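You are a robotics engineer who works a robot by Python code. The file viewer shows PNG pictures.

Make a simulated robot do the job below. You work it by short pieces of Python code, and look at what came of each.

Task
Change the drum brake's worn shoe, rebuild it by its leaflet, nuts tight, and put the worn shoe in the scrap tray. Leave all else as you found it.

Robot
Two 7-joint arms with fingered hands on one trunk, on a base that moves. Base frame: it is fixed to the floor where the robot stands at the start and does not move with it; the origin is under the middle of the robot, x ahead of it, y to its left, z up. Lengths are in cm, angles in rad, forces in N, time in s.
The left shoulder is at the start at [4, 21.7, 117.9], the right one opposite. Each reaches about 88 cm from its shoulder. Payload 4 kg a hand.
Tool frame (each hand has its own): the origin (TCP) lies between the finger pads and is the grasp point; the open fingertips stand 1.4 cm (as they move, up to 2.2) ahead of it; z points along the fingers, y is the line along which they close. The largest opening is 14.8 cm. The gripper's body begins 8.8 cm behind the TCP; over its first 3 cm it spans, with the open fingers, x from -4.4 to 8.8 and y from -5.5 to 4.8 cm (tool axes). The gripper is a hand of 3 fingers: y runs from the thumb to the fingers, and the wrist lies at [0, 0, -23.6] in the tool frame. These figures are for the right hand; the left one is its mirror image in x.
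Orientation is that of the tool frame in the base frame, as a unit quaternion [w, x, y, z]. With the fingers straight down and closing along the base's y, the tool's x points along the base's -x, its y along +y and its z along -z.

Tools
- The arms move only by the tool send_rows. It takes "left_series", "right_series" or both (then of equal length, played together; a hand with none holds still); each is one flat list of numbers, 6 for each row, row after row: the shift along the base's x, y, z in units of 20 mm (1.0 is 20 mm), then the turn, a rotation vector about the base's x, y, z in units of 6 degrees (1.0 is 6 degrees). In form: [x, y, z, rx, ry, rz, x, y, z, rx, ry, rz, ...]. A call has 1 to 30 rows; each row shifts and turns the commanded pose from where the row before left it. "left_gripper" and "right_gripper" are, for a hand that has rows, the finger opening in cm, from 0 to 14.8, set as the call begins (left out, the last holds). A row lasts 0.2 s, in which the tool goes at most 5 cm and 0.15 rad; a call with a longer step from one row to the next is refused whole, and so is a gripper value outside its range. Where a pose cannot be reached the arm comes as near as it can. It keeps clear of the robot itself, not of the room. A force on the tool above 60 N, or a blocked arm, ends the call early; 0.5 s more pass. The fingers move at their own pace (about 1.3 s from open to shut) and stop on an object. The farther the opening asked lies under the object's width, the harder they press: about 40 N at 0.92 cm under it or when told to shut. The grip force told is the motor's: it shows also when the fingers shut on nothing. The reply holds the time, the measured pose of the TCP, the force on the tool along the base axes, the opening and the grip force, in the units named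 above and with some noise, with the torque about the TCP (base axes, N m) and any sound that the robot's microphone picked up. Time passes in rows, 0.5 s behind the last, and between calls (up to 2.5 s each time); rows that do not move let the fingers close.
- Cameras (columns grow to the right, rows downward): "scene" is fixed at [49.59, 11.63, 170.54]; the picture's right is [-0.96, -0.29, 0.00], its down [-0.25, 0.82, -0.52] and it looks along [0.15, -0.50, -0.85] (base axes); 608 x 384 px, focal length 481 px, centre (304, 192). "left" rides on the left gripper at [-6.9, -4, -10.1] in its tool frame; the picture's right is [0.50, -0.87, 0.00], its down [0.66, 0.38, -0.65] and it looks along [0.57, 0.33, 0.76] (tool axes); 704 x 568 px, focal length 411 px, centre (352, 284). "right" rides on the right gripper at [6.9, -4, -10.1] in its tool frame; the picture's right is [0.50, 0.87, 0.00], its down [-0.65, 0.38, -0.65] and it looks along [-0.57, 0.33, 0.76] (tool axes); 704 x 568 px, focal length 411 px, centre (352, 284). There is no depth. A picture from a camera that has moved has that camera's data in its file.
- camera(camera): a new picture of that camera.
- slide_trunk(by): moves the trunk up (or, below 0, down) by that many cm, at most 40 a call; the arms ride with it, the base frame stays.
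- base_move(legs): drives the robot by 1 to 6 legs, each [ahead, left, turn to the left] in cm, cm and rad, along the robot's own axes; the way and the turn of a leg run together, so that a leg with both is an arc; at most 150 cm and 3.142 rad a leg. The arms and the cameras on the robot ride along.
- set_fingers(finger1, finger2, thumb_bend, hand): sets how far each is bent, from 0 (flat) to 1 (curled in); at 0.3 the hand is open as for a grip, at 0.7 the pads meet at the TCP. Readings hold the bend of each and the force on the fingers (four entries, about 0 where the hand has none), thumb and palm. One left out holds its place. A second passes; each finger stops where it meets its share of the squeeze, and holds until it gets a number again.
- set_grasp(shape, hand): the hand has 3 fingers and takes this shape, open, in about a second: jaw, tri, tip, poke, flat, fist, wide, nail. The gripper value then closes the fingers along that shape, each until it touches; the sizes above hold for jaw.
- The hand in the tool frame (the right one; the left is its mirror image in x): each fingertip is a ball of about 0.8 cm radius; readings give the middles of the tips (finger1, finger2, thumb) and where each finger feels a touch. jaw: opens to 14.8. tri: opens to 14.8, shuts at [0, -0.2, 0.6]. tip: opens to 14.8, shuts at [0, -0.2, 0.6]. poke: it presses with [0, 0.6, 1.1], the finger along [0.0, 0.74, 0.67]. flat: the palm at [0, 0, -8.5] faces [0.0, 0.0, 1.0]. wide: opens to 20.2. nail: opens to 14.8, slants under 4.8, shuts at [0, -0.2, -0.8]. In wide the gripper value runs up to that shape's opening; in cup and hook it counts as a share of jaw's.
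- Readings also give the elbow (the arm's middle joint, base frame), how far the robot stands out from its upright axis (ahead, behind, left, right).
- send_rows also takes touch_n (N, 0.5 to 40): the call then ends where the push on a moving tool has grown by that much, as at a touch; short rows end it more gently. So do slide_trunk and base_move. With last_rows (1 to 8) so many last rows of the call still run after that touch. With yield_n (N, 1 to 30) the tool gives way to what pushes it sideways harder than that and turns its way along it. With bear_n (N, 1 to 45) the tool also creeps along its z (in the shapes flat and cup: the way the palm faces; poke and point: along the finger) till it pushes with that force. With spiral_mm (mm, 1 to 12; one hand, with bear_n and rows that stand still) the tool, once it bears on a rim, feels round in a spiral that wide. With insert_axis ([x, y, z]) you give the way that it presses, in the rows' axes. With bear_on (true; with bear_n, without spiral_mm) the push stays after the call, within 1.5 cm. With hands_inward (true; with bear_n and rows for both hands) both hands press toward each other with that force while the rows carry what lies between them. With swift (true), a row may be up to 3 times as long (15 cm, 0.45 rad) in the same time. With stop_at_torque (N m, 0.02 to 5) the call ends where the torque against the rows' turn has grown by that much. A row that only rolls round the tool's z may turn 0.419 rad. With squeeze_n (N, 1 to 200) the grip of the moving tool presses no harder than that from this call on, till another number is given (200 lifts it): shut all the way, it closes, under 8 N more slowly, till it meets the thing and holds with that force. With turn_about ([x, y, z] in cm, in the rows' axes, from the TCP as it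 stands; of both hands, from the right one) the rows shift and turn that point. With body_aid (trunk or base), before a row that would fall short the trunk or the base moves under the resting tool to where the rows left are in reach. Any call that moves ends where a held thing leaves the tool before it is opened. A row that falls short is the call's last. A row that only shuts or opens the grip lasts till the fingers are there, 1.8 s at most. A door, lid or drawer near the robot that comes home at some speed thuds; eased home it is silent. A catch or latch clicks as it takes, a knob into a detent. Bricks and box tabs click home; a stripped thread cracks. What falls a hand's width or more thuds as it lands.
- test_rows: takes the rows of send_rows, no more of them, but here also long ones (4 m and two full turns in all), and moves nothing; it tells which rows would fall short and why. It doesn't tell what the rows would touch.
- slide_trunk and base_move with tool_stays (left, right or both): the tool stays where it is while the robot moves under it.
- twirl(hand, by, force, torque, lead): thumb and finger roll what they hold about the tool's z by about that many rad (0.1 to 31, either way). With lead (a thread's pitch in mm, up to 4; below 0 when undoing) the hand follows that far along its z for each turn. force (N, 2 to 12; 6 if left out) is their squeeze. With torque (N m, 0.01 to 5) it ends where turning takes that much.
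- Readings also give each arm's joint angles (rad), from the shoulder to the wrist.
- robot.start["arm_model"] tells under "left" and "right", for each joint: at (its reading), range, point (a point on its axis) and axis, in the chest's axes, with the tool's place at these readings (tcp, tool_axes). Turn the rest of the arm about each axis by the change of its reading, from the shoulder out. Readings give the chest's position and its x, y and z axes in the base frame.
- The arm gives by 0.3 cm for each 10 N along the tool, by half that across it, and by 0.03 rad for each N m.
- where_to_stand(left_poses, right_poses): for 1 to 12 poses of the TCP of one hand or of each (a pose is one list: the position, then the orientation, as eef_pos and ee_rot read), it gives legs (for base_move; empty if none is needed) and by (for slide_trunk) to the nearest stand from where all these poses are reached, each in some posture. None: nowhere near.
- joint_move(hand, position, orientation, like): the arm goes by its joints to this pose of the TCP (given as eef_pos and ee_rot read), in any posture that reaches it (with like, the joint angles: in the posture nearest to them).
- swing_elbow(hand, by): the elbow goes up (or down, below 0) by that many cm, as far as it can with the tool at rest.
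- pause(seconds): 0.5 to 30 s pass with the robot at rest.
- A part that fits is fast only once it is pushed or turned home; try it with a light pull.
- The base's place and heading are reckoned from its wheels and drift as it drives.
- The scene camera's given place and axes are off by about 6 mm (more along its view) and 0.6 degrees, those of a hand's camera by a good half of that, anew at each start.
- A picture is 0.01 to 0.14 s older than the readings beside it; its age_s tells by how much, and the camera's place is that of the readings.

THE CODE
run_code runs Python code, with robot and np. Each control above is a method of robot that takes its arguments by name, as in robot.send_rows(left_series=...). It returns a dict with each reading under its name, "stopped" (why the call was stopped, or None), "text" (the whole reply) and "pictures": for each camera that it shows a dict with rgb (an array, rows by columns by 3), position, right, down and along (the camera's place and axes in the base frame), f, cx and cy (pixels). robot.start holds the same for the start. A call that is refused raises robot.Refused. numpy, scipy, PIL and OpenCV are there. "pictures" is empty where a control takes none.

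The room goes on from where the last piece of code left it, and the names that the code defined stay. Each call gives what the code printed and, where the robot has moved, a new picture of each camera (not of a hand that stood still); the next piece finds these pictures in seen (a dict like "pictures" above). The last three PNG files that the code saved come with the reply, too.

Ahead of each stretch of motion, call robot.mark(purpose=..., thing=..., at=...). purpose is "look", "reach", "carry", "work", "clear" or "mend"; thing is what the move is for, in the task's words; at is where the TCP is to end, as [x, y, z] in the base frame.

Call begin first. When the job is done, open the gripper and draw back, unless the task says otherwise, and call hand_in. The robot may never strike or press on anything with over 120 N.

Request:
begin()

```text
The code runs in /workdir/runs/start0.
time_s: 0.0
left_eef_pos: [45.23, -2.03, 111.03]
left_ee_rot: [0.0, 0.001, 1.0, 0.001]
left_force: [0.2, 0.4, -0.4]
left_wrist_torque: [0.0, 0.02, -0.01]
left_grip_width: 14.78
left_gripper_force: 0.0
left_shape: jaw
left_bend: [0.3, 0.3, 0.3]
left_finger forces: [0.0, 0.0, 0.1, 0.0, 0.0, 0.1]
left_fingertips: [[-7.04, 4.11, 0.58], [7.12, 4.06, 0.62], [0.02, -8.23, 0.58]]
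left_joint angles: [1.88, 0.171, -1.449, 1.578, -2.014, 2.157, -0.869]
left_elbow: [38.85, 24.98, 129.42]
right_eef_pos: [37.08, -36.79, 109.01]
right_ee_rot: [-0.001, 0.0, 1.0, 0.001]
right_force: [0.7, -0.7, 0.3]
right_wrist_torque: [0.01, -0.01, 0.02]
right_grip_width: 14.8
right_gripper_force: 0.1
right_shape: jaw
right_bend: [0.3, 0.3, 0.3]
right_finger forces: [0.0, 0.0, 0.1, 0.0, 0.0, 0.0]
right_fingertips: [[7.18, 4.09, 0.55], [-7.11, 4.11, 0.62], [-0.03, -8.27, 0.64]]
right_joint angles: [-0.229, 2.335, 0.194, 2.065, -1.316, 1.37, 1.709]
right_elbow: [12.63, -47.66, 142.6]
trunk travel left (down, up): [-35.0, 15.6]
robot x, y, heading: [0.16, 0.14, 0.001]
stands out: [54.7, 27.6, 30.7, 55.9]
chest position: [0.49, -0.22, 117.92]
chest axes: [[1.0, 0.0, -0.0039], [0.0, 1.0, 0.0016], [0.0039, -0.0016, 1.0]]
at 0 s; pictures: scene, right, left
```

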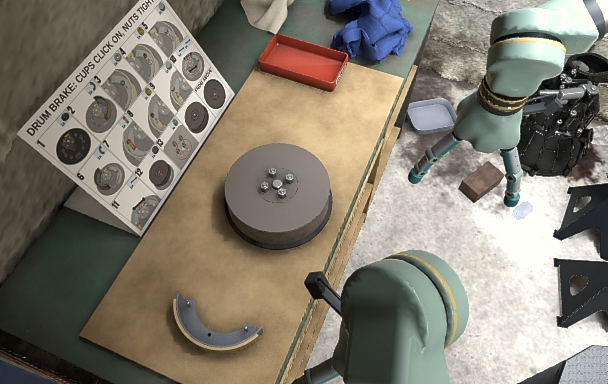

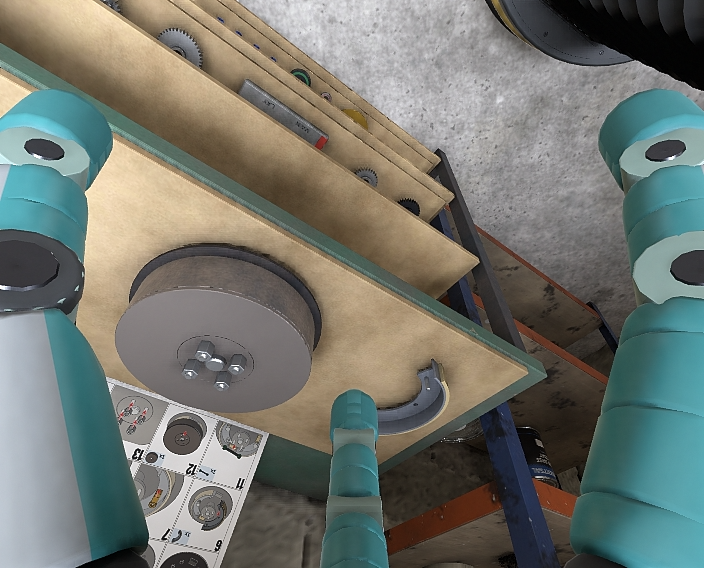

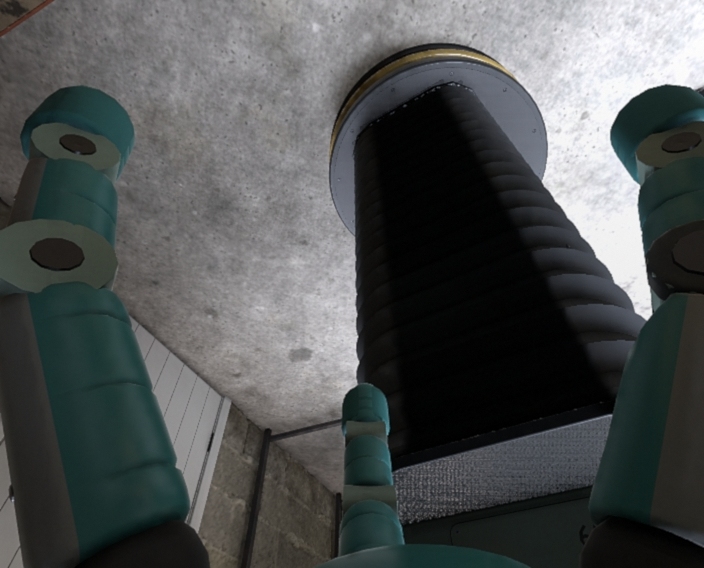

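```python
from PIL import Image
import cv2, os, json
print(robot.start.keys())
for k,v in robot.start['pictures'].items():
    print(k,{a:b for a,b in v.items() if a!='rgb'})
print(robot.start['arm_model'])
def zoom(rgb,box,s,name):
    im=Image.fromarray(np.asarray(rgb).astype(np.uint8)).crop(box)
    im=im.resize((int(im.width*s),int(im.height*s)),Image.LANCZOS); im.save(name)
P=robot.start['pictures']
zoom(P['scene']['rgb'],(0,0,250,250),4.5,'a.png')
zoom(P['scene']['rgb'],(140,120,360,370),4.5,'b.png')
zoom(P['right']['rgb'],(90,220,470,568),3,'c.png')
```

```text
dict_keys(['stopped', 'text', 'time_s', 'left_eef_pos', 'left_ee_rot', 'left_force', 'left_wrist_torque', 'left_grip_width', 'left_gripper_force', 'left_shape', 'left_bend', 'left_finger forces', 'left_fingertips', 'left_joint angles', 'left_elbow', 'right_eef_pos', 'right_ee_rot', 'right_force', 'right_wrist_torque', 'right_grip_width', 'right_gripper_force', 'right_shape', 'right_bend', 'right_finger forces', 'right_fingertips', 'right_joint angles', 'right_elbow', 'trunk travel left (down, up)', 'robot x, y, heading', 'stands out', 'chest position', 'chest axes', 'pictures', 'arm_model'])
scene {'position': array([ 49.59,  11.63, 170.54]), 'right': array([-0.9558, -0.2941,  0.    ]), 'down': array([-0.251 ,  0.8158, -0.5211]), 'along': array([ 0.1532, -0.498 , -0.8535]), 'f': 481.1, 'cx': 304.0, 'cy': 192.0, 'age_s': 0.038}
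right {'position': array([ 30.3 , -40.68, 119.15]), 'right': array([-0.5004,  0.8658,  0.0021]), 'down': array([0.6558, 0.3774, 0.6539]), 'along': array([ 0.5653,  0.3286, -0.7566]), 'f': 411.3, 'cx': 352.0, 'cy': 284.0, 'age_s': 0.038}
left {'position': array([ 52.09,  -6.03, 121.11]), 'right': array([-0.4993, -0.8664, -0.    ]), 'down': array([-0.6552,  0.3776,  0.6544]), 'along': array([-0.567 ,  0.3267, -0.7561]), 'f': 411.3, 'cx': 352.0, 'cy': 284.0, 'age_s': 0.02}
{'left': {'at': [1.87955, 0.17034, -1.4481, 1.5783, -2.01411, 2.15688, -0.86848], 'range': [[-1.15192, 2.96706], [-0.40143, 2.56563], [-2.56563, 2.56563], [0.03491, 2.51327], [-2.86234, 2.86234], [-2.86234, 2.86234], [-3.00197, 3.00197]], 'point': [[3.54, 14.83, 0.07], [3.54, 21.84, 0.06], [13.81, 23.71, 3.38], [38.15, 25.11, 11.63], [42.0, 16.9, 14.04], [44.18, -1.6, 17.2], [44.22, -1.61, 11.7]], 'axis': [[0.0, -1.0, 0.0016], [-0.3076, 0.0015, 0.9515], [-0.9377, -0.17, -0.3029], [0.325, -0.1222, -0.9378], [-0.1154, 0.9791, -0.1675], [0.5558, 0.6623, 0.5024], [-0.0066, 0.0022, 1.0]], 'slides': [False, False, False, False, False, False, False], 'tcp': [44.34, -1.65, -6.36], 'tool_axes': [[-1.0, -0.0004, -0.0066], [-0.0004, 1.0, -0.0022], [0.0066, -0.0022, -1.0]]}, 'right': {'at': [-0.22934, 2.33525, 0.19303, 2.06542, -1.31528, 1.36973, 1.70798], 'range': [[-1.15192, 2.96706], [-0.40143, 2.56563], [-2.56563, 2.56563], [0.03491, 2.51327], [-2.86234, 2.86234], [-2.86234, 2.86234], [-3.00197, 3.00197]], 'point': [[3.54, -14.45, 0.12], [3.54, -21.47, 0.13], [5.23, -29.36, 7.54], [12.15, -47.39, 24.56], [21.04, -45.03, 22.71], [36.08, -36.36, 15.25], [36.11, -36.37, 9.75]], 'axis': [[0.0, -1.0, 0.0016], [-0.9747, 0.0004, 0.2234], [0.1546, -0.7207, 0.6758], [-0.0287, 0.6805, 0.7322], [0.7958, 0.4588, -0.3952], [-0.115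, 0.8572, -0.5021], [0.0067, -0.0013, -1.0]], 'slides': [False, False, False, False, False, False, False], 'tcp': [36.23, -36.39, -8.32], 'tool_axes': [[-1.0, 0.0001, -0.0067], [0.0001, 1.0, -0.0013], [0.0067, -0.0013, -1.0]]}}
at 0 s; pictures: a.png, b.png, c.png
```

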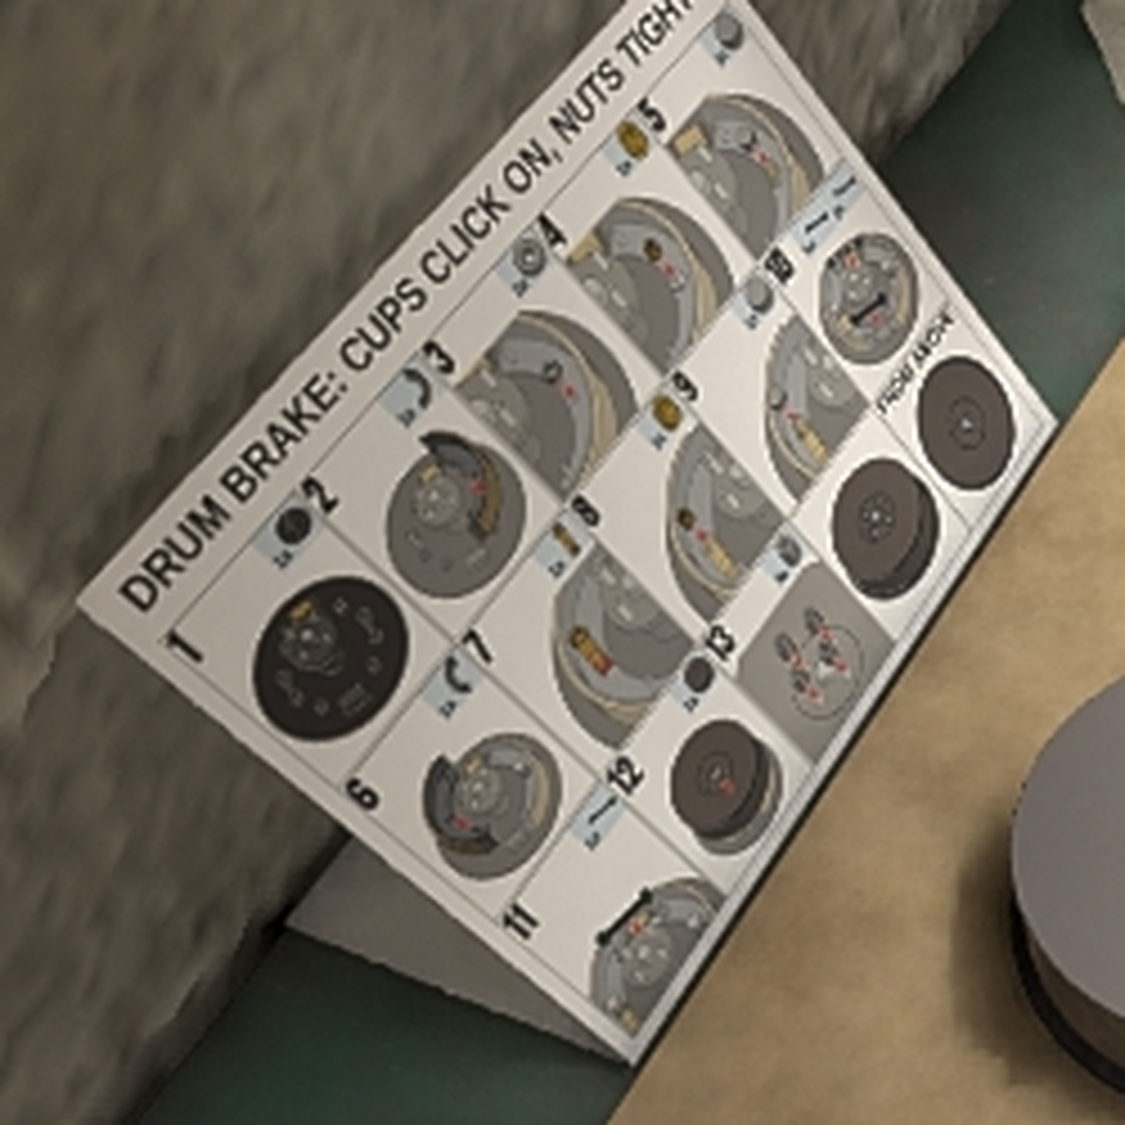

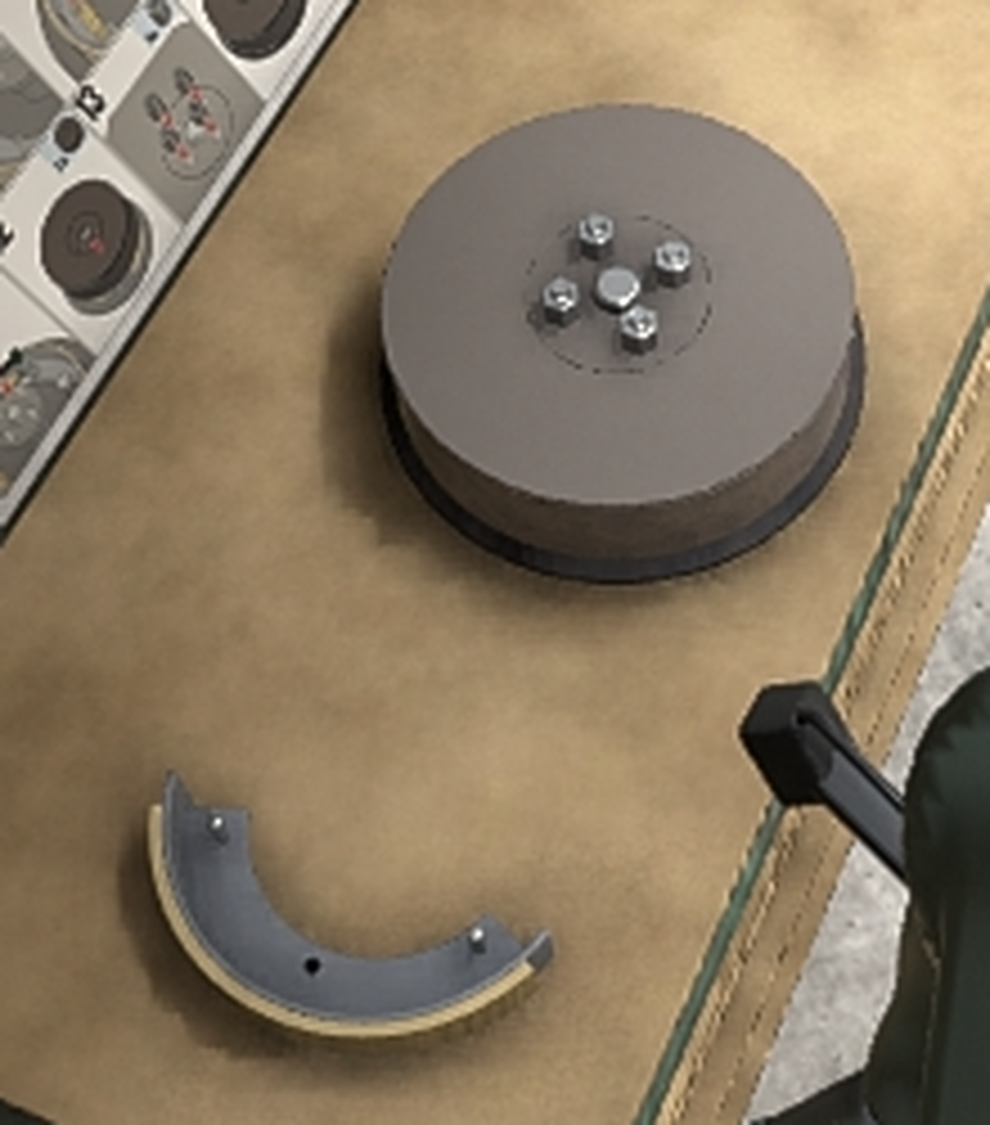

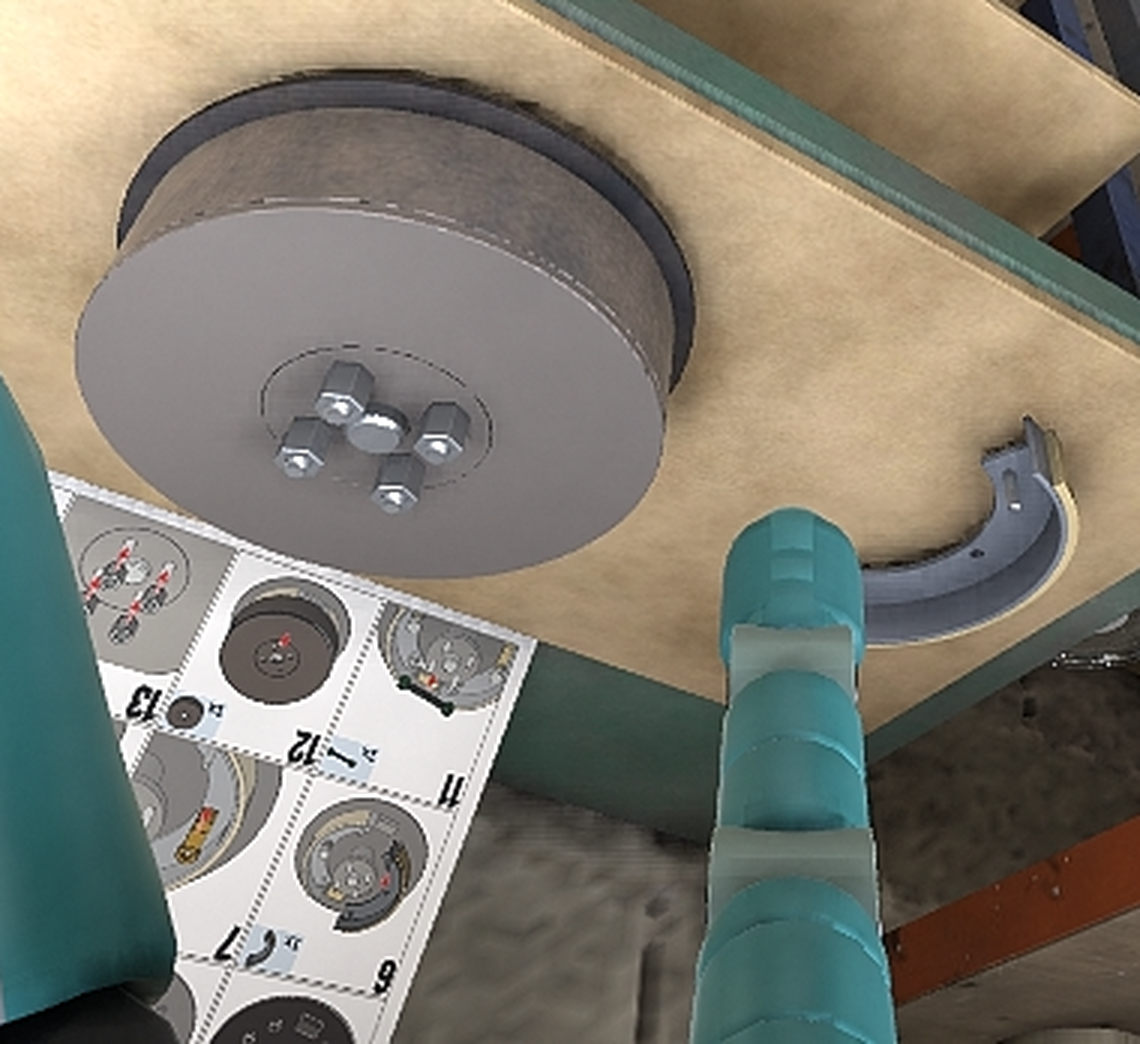

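```python
np.set_printoptions(precision=2,suppress=True,linewidth=150)
def ray(c,u,v):
    d=np.array(c['along'])+np.array(c['right'])*(u-c['cx'])/c['f']+np.array(c['down'])*(v-c['cy'])/c['f']
    return np.array(c['position'],float),d/np.linalg.norm(d)
def onz(c,u,v,z):
    o,d=ray(c,u,v); return o+d*(z-o[2])/d[2]
def tri(*obs):
    A=np.zeros((3,3));b=np.zeros(3);R=[]
    for c,u,v in obs:
        o,d=ray(c,u,v);M=np.eye(3)-np.outer(d,d);A+=M;b+=M@o;R.append((o,M))
    p=np.linalg.solve(A,b)
    return p,np.array([np.linalg.norm(M@(p-o)) for o,M in R])
def proj(c,p):
    q=np.array(p,float)-np.array(c['position'])
    z=q@np.array(c['along'])
    return np.stack([c['cx']+c['f']*(q@np.array(c['right']))/z,c['cy']+c['f']*(q@np.array(c['down']))/z],-1)
S=P['scene'];Rr=P['right']
sb=lambda x,y:(S,x/4.5+140,y/4.5+120)
rc=lambda x,y:(Rr,x/3+90,y/3+220)
print('hub',tri(sb(617,285),rc(376,432)))
print(tri(sb(672,254),rc(341,408)))
print(tri(sb(595,227),rc(300,462)))
print(tri(sb(559,294),rc(395,496)))
print(tri(sb(638,324),rc(439,446)))
print('hole',tri(sb(312,965),rc(977,553)))
print('pin',tri(sb(477,934),rc(1016,506)))
print('leaf corner',tri((S,634/4.5,1066/4.5),rc(536,638)))
print('mat corner',tri((S,80,336),(Rr,378,455)))
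```

```text
hub (array([ 69.63, -35.48,  90.34]), array([0.04, 0.04]))
(array([ 67.6 , -37.14,  91.32]), array([0.04, 0.04]))
(array([ 71.3 , -37.51,  91.35]), array([0., 0.]))
(array([ 71.67, -33.8 ,  91.29]), array([0.01, 0.01]))
(array([ 67.93, -33.38,  91.27]), array([0.02, 0.02]))
hole (array([72.37, -5.32, 84.26]), array([0.09, 0.09]))
pin (array([66.17, -7.93, 86.15]), array([0.12, 0.12]))
leaf corner (array([ 94.16, -20.07,  82.22]), array([0.18, 0.18]))
mat corner (array([95.25,  1.86, 80.86]), array([0.92, 0.92]))
at 0 s; pictures: none, as the robot has not moved
```

```python
def ortho(c,x0,x1,y0,y1,z,s,name=None,grid=5):
    # picture: up = +x, left = +y
    H=int((x1-x0)*s);W=int((y1-y0)*s)
    xs=x1-(np.arange(H)+.5)/s; ys=y1-(np.arange(W)+.5)/s
    X,Y=np.meshgrid(xs,ys,indexing='ij')
    uv=proj(c,np.stack([X,Y,np.full_like(X,z)],-1)).astype(np.float32)
    im=cv2.remap(np.asarray(c['rgb']).astype(np.uint8),uv[...,0]-0.5,uv[...,1]-0.5,cv2.INTER_CUBIC)
    im=np.ascontiguousarray(im)
    if grid:
        for x in np.arange(np.ceil(x0/grid)*grid,x1,grid):
            r=int((x1-x)*s); cv2.line(im,(0,r),(12,r),(255,255,0),1); cv2.putText(im,'%g'%x,(14,r+4),0,0.45,(255,255,0),1)
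            for y in np.arange(np.ceil(y0/grid)*grid,y1,grid):
                cv2.drawMarker(im,(int((y1-y)*s),r),(0,255,255),cv2.MARKER_CROSS,5,1)
        for y in np.arange(np.ceil(y0/grid)*grid,y1,grid):
            q=int((y1-y)*s); cv2.line(im,(q,0),(q,12),(255,255,0),1); cv2.putText(im,'%g'%y,(q-12,26),0,0.45,(255,255,0),1)
    if name: Image.fromarray(im).save(name)
    return im
ims=[robot.camera(camera='scene')['pictures']['scene'] for i in range(8)]
Sav=dict(ims[0]); Sav['rgb']=np.mean([i['rgb'].astype(float) for i in ims],0)
ortho(Sav,40,115,-105,15,82,10,'a.png')
src=np.float32([[76/4.5,603/4.5],[ 150,-13],[1058/4.5,420/4.5],[634/4.5,1066/4.5]])
# top right corner from edge lines
def inter(a,b,c,d):
    l1=np.cross([*a,1],[*b,1]);l2=np.cross([*c,1],[*d,1]);p=np.cross(l1,l2);return p[:2]/p[2]
src[1]=inter((76,603),(628,0),(1058,420),(748,0))/4.5
M=cv2.getPerspectiveTransform(src,np.float32([[0,0],[1500,0],[1500,1000],[0,1000]]))
Image.fromarray(cv2.warpPerspective(Sav['rgb'].astype(np.uint8),M,(1500,1000),flags=cv2.INTER_LANCZOS4)).save('b.png')
print(onz(S,1058/4.5,420/4.5,82.2))
```

```text
[ 90.   -62.11  82.2 ]
at 0 s; pictures: a.png, b.png
```

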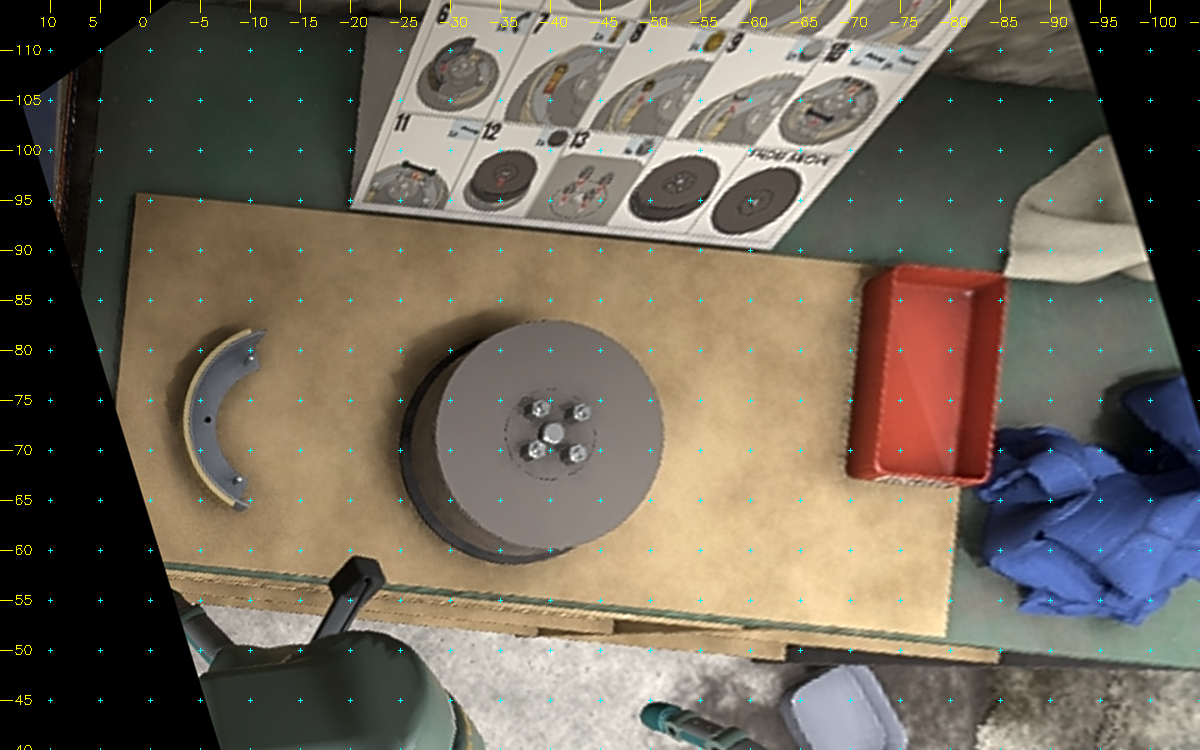

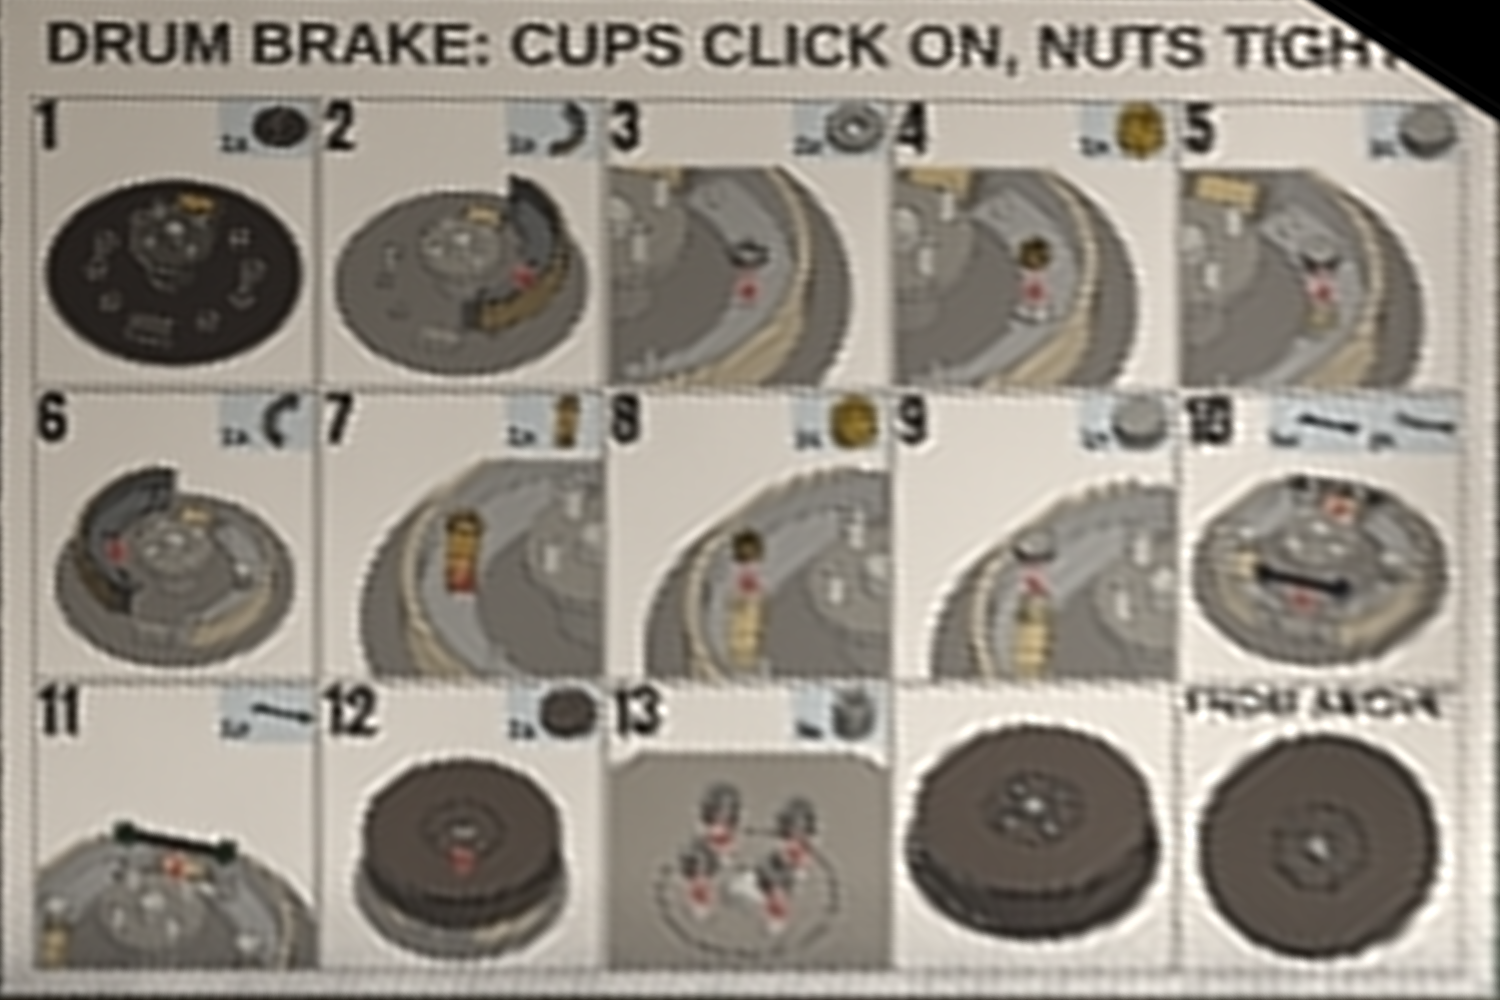

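```python
for n,(u,v,z) in dict(tub1=(408,104,5),tub2=(458,125,5),tub3=(420,134,0),brick=(459,185,0),brick2=(474,203,0),brick3=(505,178,0),eng=(525,175,0),jack=(555,235,0),jack2=(558,325,0),paper=(522,210,0),grey=(565,350,0)).items():
    print(n,onz(S,u,v,z))
for u,v in [(0,52),(250,190),(545,375)]: print('edge',onz(Rr,u,v,81))
for u,v in [(477,262),(452,198),(440,162)]: print([onz(Rr,u,v,z) for z in (60,40,20,0)])
print(tri((S,412,66),(S,412,66.1)) if 0 else '')
from scipy.spatial.transform import Rotation as Rot
def q_of(Rm):
    q=Rot.from_matrix(Rm).as_quat(); return [q[3],q[0],q[1],q[2]]
def R_of(q): return Rot.from_quat([q[1],q[2],q[3],q[0]]).as_matrix()
D0=np.diag([-1.,1,-1])
def Rz(a): return Rot.from_rotvec([0,0,a]).as_matrix()
def down(yaw): return Rz(yaw)@D0
ps=lambda p,yaw:list(p)+q_of(down(yaw))
print(robot.where_to_stand(left_poses=[ps([72,-5,85],0),ps([72,-25,85],0),ps([80,-35,86],0),ps([70,-35,105],0)],right_poses=[ps([76,-73,95],0),ps([72,-45,85],0),ps([80,-35,86],0),ps([70,-35,105],0)])['text'])
ortho(Sav,-60,80,-130,30,0,6,'a.png',grid=10);
```

```text
tub1 [  47.95 -143.56    5.  ]
tub2 [  24.62 -137.97    5.  ]
tub3 [  39.45 -132.29    0.  ]
brick [  19.13 -110.26    0.  ]
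brick2 [  12.09 -103.31    0.  ]
brick3 [   1.01 -119.5     0.  ]
eng [  -6.98 -123.55    0.  ]
jack [-20.12 -97.98   0.  ]
jack2 [-22.35 -61.5    0.  ]
paper [  -6.92 -105.73    0.  ]
grey [-24.93 -53.22   0.  ]
edge [ 51.41 -61.84  81.  ]
edge [ 53.   -39.52  81.  ]
edge [60.   10.42 81.  ]
[array([58.58,  2.06, 60.  ]), array([68.14, 16.51, 40.  ]), array([77.7 , 30.97, 20.  ]), array([87.26, 45.42, -0.  ])]
[array([ 50.61, -10.19,  60.  ]), array([57.47,  0.12, 40.  ]), array([64.34, 10.43, 20.  ]), array([71.21, 20.73,  0.  ])]
[array([ 46.72, -15.66,  60.  ]), array([52.27, -7.2 , 40.  ]), array([57.82,  1.26, 20.  ]), array([63.37,  9.72,  0.  ])]

legs: None
by: None
at 0 s; pictures: scene, a.png
```

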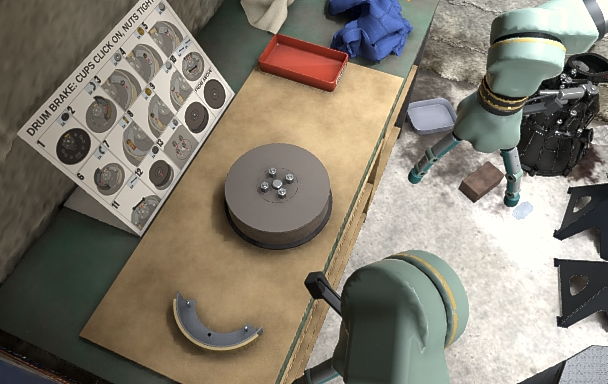

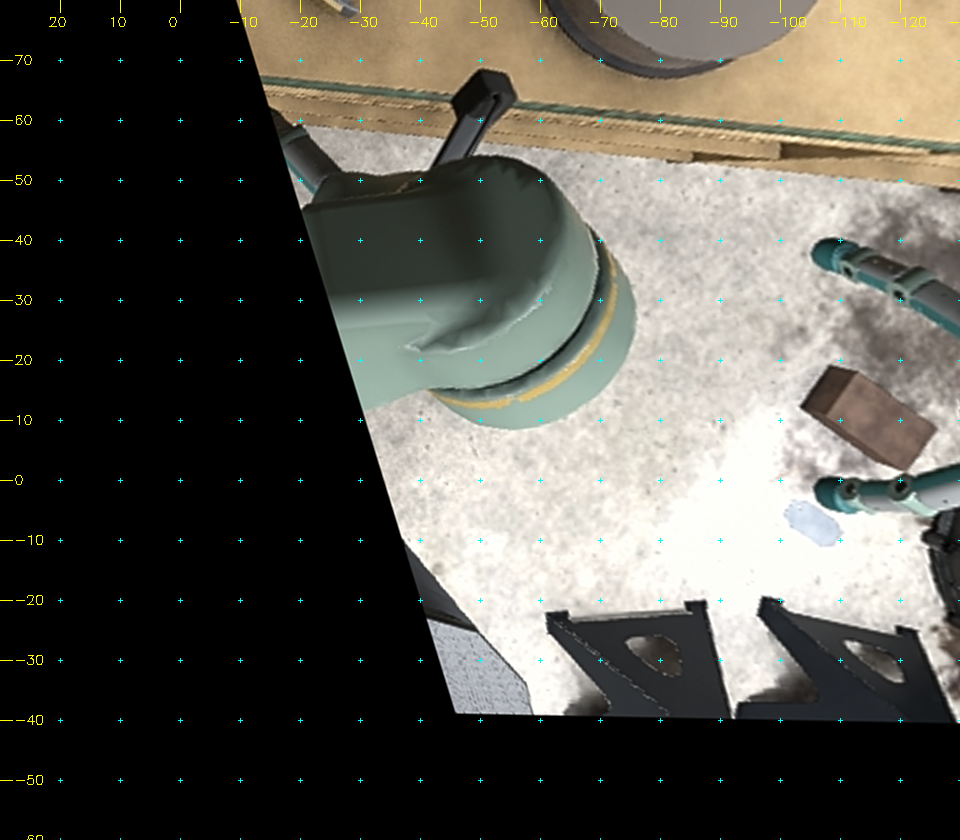

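```python
from scipy.optimize import least_squares
AM=robot.start['arm_model']
def fk(h,q,full=False):
    m=AM[h];Rm=np.eye(3);t=np.zeros(3);pts=[]
    for i in range(7):
        p=np.array(m['point'][i]);a=np.array(m['axis'][i]);a=a/np.linalg.norm(a)
        pts.append(Rm@p+t)
        Ri=Rot.from_rotvec(a*(q[i]-m['at'][i])).as_matrix()
        t=t+Rm@(p-Ri@p);Rm=Rm@Ri
    out=(Rm@np.array(m['tcp'])+t, Rm@np.array(m['tool_axes']).T)
    return out+(pts,) if full else out
def ik(h,p,Rt,q0,w=0.02):
    rg=np.array(AM[h]['range'])
    def f(q):
        a,b=fk(h,q); return np.r_[a-p,20*Rot.from_matrix(b@Rt.T).as_rotvec(),w*(q-q0)]
    s=least_squares(f,np.clip(q0,rg[:,0]+.06,rg[:,1]-.06),bounds=(rg[:,0]+.05,rg[:,1]-.05))
    return s.x,np.linalg.norm(s.fun[:6])
for h in ('left','right'):
    p,Rm,pts=fk(h,AM[h]['at'],True);print(np.array(pts),p)
    print(np.linalg.norm(pts[3]-pts[1]),np.linalg.norm(pts[5]-pts[3]),np.linalg.norm(pts[5]-pts[1]))
for lp,rp in [([ps([70,-35,90],0)],[ps([70,-35,90],0)]),([ps([72,-5,85],0),ps([70,-35,90],0)],[ps([70,-35,90],0),ps([76,-73,95],0)]),([ps([80,-35,85],0)],[ps([80,-35,85],0)])]:
    print(robot.where_to_stand(left_poses=lp,right_poses=rp)['text'])
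```

```text
[[ 3.54 14.83  0.07]
 [ 3.54 21.84  0.06]
 [13.81 23.71  3.38]
 [38.15 25.11 11.63]
 [42.   16.9  14.04]
 [44.18 -1.6  17.2 ]
 [44.22 -1.61 11.7 ]] [44.34 -1.65 -6.36]
36.63891237468711 27.942975861564925 49.948201168810876
[[  3.54 -14.45   0.12]
 [  3.54 -21.47   0.13]
 [  5.23 -29.36   7.54]
 [ 12.15 -47.39  24.56]
 [ 21.04 -45.03  22.71]
 [ 36.08 -36.36  15.25]
 [ 36.11 -36.37   9.75]] [ 36.23 -36.39  -8.32]
36.644281955033584 27.946053388627167 38.848141525689485
legs: [[22.5, -37.5, 0.0]]
by: 10.0
legs: [[22.5, -37.5, 0.0]]
by: 10.0
legs: [[22.5, -30.0, 0.0]]
by: -10.0
at 0 s; pictures: scene
```

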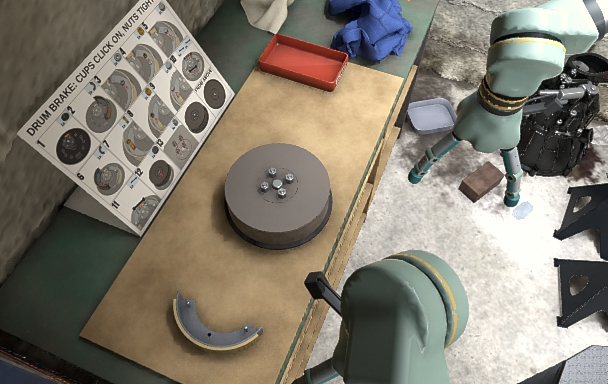

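```python
def fitcirc(obs,x0):
    def f(x): return [np.linalg.norm(onz(c,u,v,x[2])[:2]-x[:2])-x[3] for c,u,v in obs]
    s=least_squares(f,x0);return s.x,np.round(s.fun,2)
obs=[sb(*p) for p in [(382,305),(620,102),(857,300),(620,504),(440,174),(797,432),(450,443),(790,160)]]+[rc(*p) for p in [(76,345),(310,208),(664,432),(430,578),(250,544),(560,280),(130,258),(600,533)]]
print(fitcirc(obs,[69.6,-35.5,89,10]))
obs=[sb(*p) for p in [(865,370),(620,582),(382,380),(450,522),(800,510)]]+[rc(*p) for p in [(118,230),(350,77),(693,300),(600,150),(200,115)]]
print(fitcirc(obs,[69.6,-35.5,83,11]))
def draw(c,curves,box=None,s=3,name='a.png',pts=()):
    rgb=np.asarray(c['rgb']).astype(np.uint8)
    if box is None: box=(0,0,rgb.shape[1],rgb.shape[0])
    box=tuple(int(b) for b in box)
    im=Image.fromarray(rgb).crop(box); im=np.array(im.resize((int(im.width*s),int(im.height*s)),Image.LANCZOS))
    cols=[(255,0,0),(0,255,0),(255,255,0),(255,0,255),(0,255,255),(255,128,0)]
    for i,cv in enumerate(curves):
        uv=(proj(c,cv)-box[:2])*s
        cv2.polylines(im,[np.round(uv*16).astype(np.int32)],False,cols[i%6],1,cv2.LINE_AA,4)
    for i,p in enumerate(pts):
        uv=(proj(c,p)-box[:2])*s
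        cv2.drawMarker(im,tuple(int(round(x)) for x in uv),cols[i%6],cv2.MARKER_CROSS,11,1)
    if name: Image.fromarray(im).save(name)
    return im
def circ(c,r,n=60):
    a=np.linspace(0,2*np.pi,n+1);return np.stack([c[0]+r*np.cos(a),c[1]+r*np.sin(a),np.full_like(a,c[2])],-1)
zoom(Sav['rgb'],(240,10,420,120),6,'a.png')
zoom(Rr['rgb'],(170,325,260,400),11,'b.png')
```

```text
(array([ 69.49, -35.51,  89.93,  10.5 ]), array([-0.02, -0.09, -0.1 , -0.04,  0.01, -0.08, -0.18, -0.15,  0.03,  0.13,  0.13,  0.07,  0.14,  0.16,  0.03, -0.03]))
(array([ 69.61, -35.58,  83.63,  11.3 ]), array([-0.14, -0.1 , -0.02, -0.07, -0.19,  0.15, -0.04,  0.2 ,  0.3 , -0.09]))
at 0 s; pictures: a.png, b.png
```

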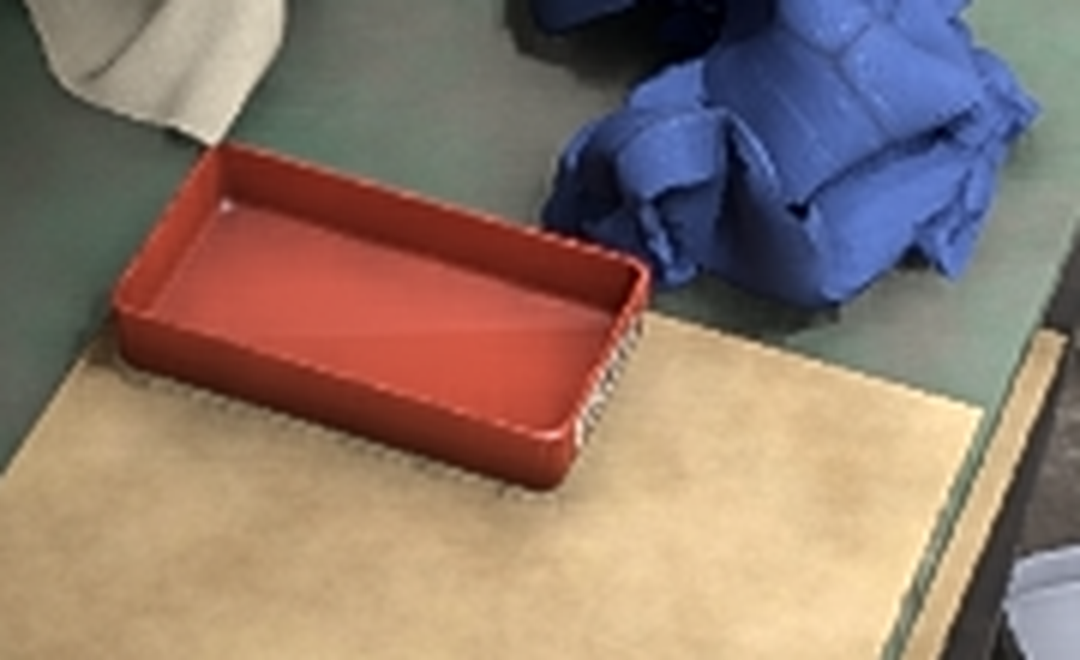

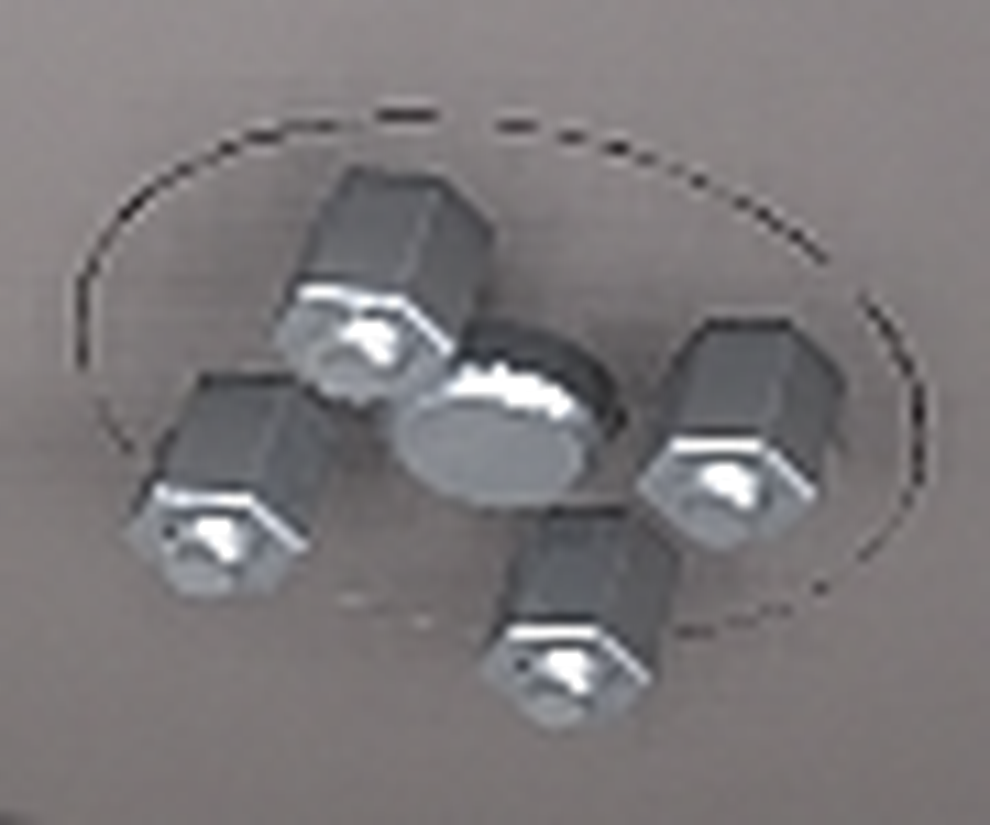

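```python
robot.mark(purpose='reach',thing='drum brake',at=[54.3,-72.6,109])
r=robot.base_move(legs=[[22.3,-31.6,-0.094]])
print(r['text'])
```

```text
time_s: 2.9
left_eef_pos: [66.05, -38.56, 110.99]
left_ee_rot: [-0.001, 0.047, 0.999, 0.002]
left_force: [0.8, -0.3, 0.3]
left_wrist_torque: [-0.02, 0.02, 0.09]
left_grip_width: 14.78
left_gripper_force: 0.0
left_shape: jaw
left_bend: [0.3, 0.3, 0.3]
left_finger forces: [0.0, 0.1, 0.0, 0.0, 0.0, 0.0]
left_fingertips: [[-7.04, 4.11, 0.58], [7.12, 4.06, 0.62], [0.02, -8.23, 0.58]]
left_joint angles: [1.88, 0.168, -1.45, 1.574, -2.014, 2.157, -0.871]
left_elbow: [62.05, -11.29, 129.53]
right_eef_pos: [54.73, -72.41, 108.88]
right_ee_rot: [-0.002, 0.048, 0.999, 0.002]
right_force: [0.0, -0.7, 0.4]
right_wrist_torque: [-0.02, 0.01, 0.01]
right_grip_width: 14.8
right_gripper_force: 0.1
right_shape: jaw
right_bend: [0.3, 0.3, 0.3]
right_finger forces: [0.1, 0.0, 0.0, 0.0, 0.0, 0.1]
right_fingertips: [[7.18, 4.09, 0.55], [-7.11, 4.11, 0.62], [-0.03, -8.27, 0.64]]
right_joint angles: [-0.23, 2.334, 0.192, 2.065, -1.314, 1.37, 1.705]
right_elbow: [29.21, -80.46, 142.18]
trunk travel left (down, up): [-35.0, 15.6]
robot x, y, heading: [21.09, -32.16, -0.094]
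stands out: [54.8, 27.6, 30.5, 56.0]
chest position: [21.58, -32.49, 117.77]
chest axes: [[0.9954, -0.0956, -0.0047], [0.0956, 0.9954, 0.0026], [0.0044, -0.003, 1.0]]
at 3 s; pictures: scene, right, left
```

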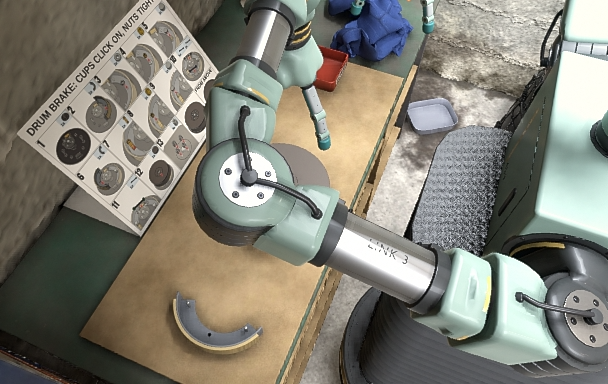

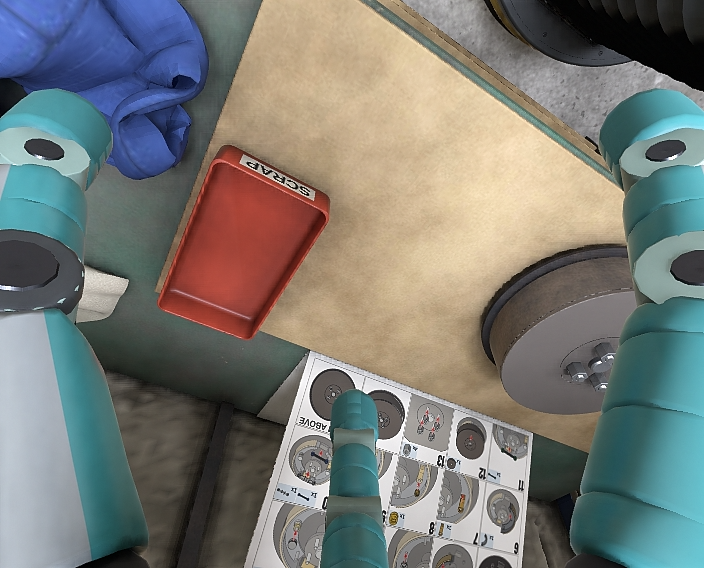

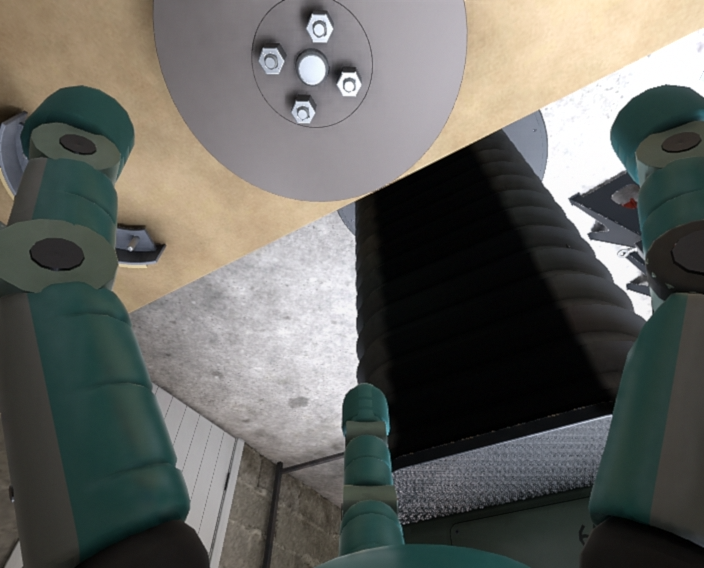

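```python
L1=seen['left'];R1=seen['right'];S1=seen['scene']
last=r
zoom(L1['rgb'],(240,0,385,135),7,'a.png')
zoom(R1['rgb'],(540,320,630,410),10,'b.png')
zoom(R1['rgb'],(140,130,350,350),4,'c.png')
for c in (L1,R1): print({a:b for a,b in c.items() if a!='rgb'})
```

```text
{'position': array([ 72.52, -43.27, 120.92]), 'right': array([-0.58, -0.81, -0.  ]), 'down': array([-0.61,  0.44,  0.66]), 'along': array([-0.53,  0.38, -0.75]), 'f': 411.3, 'cx': 352.0, 'cy': 284.0, 'age_s': 0.026}
{'position': array([ 47.37, -75.62, 118.97]), 'right': array([-0.41,  0.91,  0.  ]), 'down': array([0.69, 0.31, 0.65]), 'along': array([ 0.59,  0.27, -0.76]), 'f': 411.3, 'cx': 352.0, 'cy': 284.0, 'age_s': 0.044}
at 3 s; pictures: a.png, b.png, c.png
```

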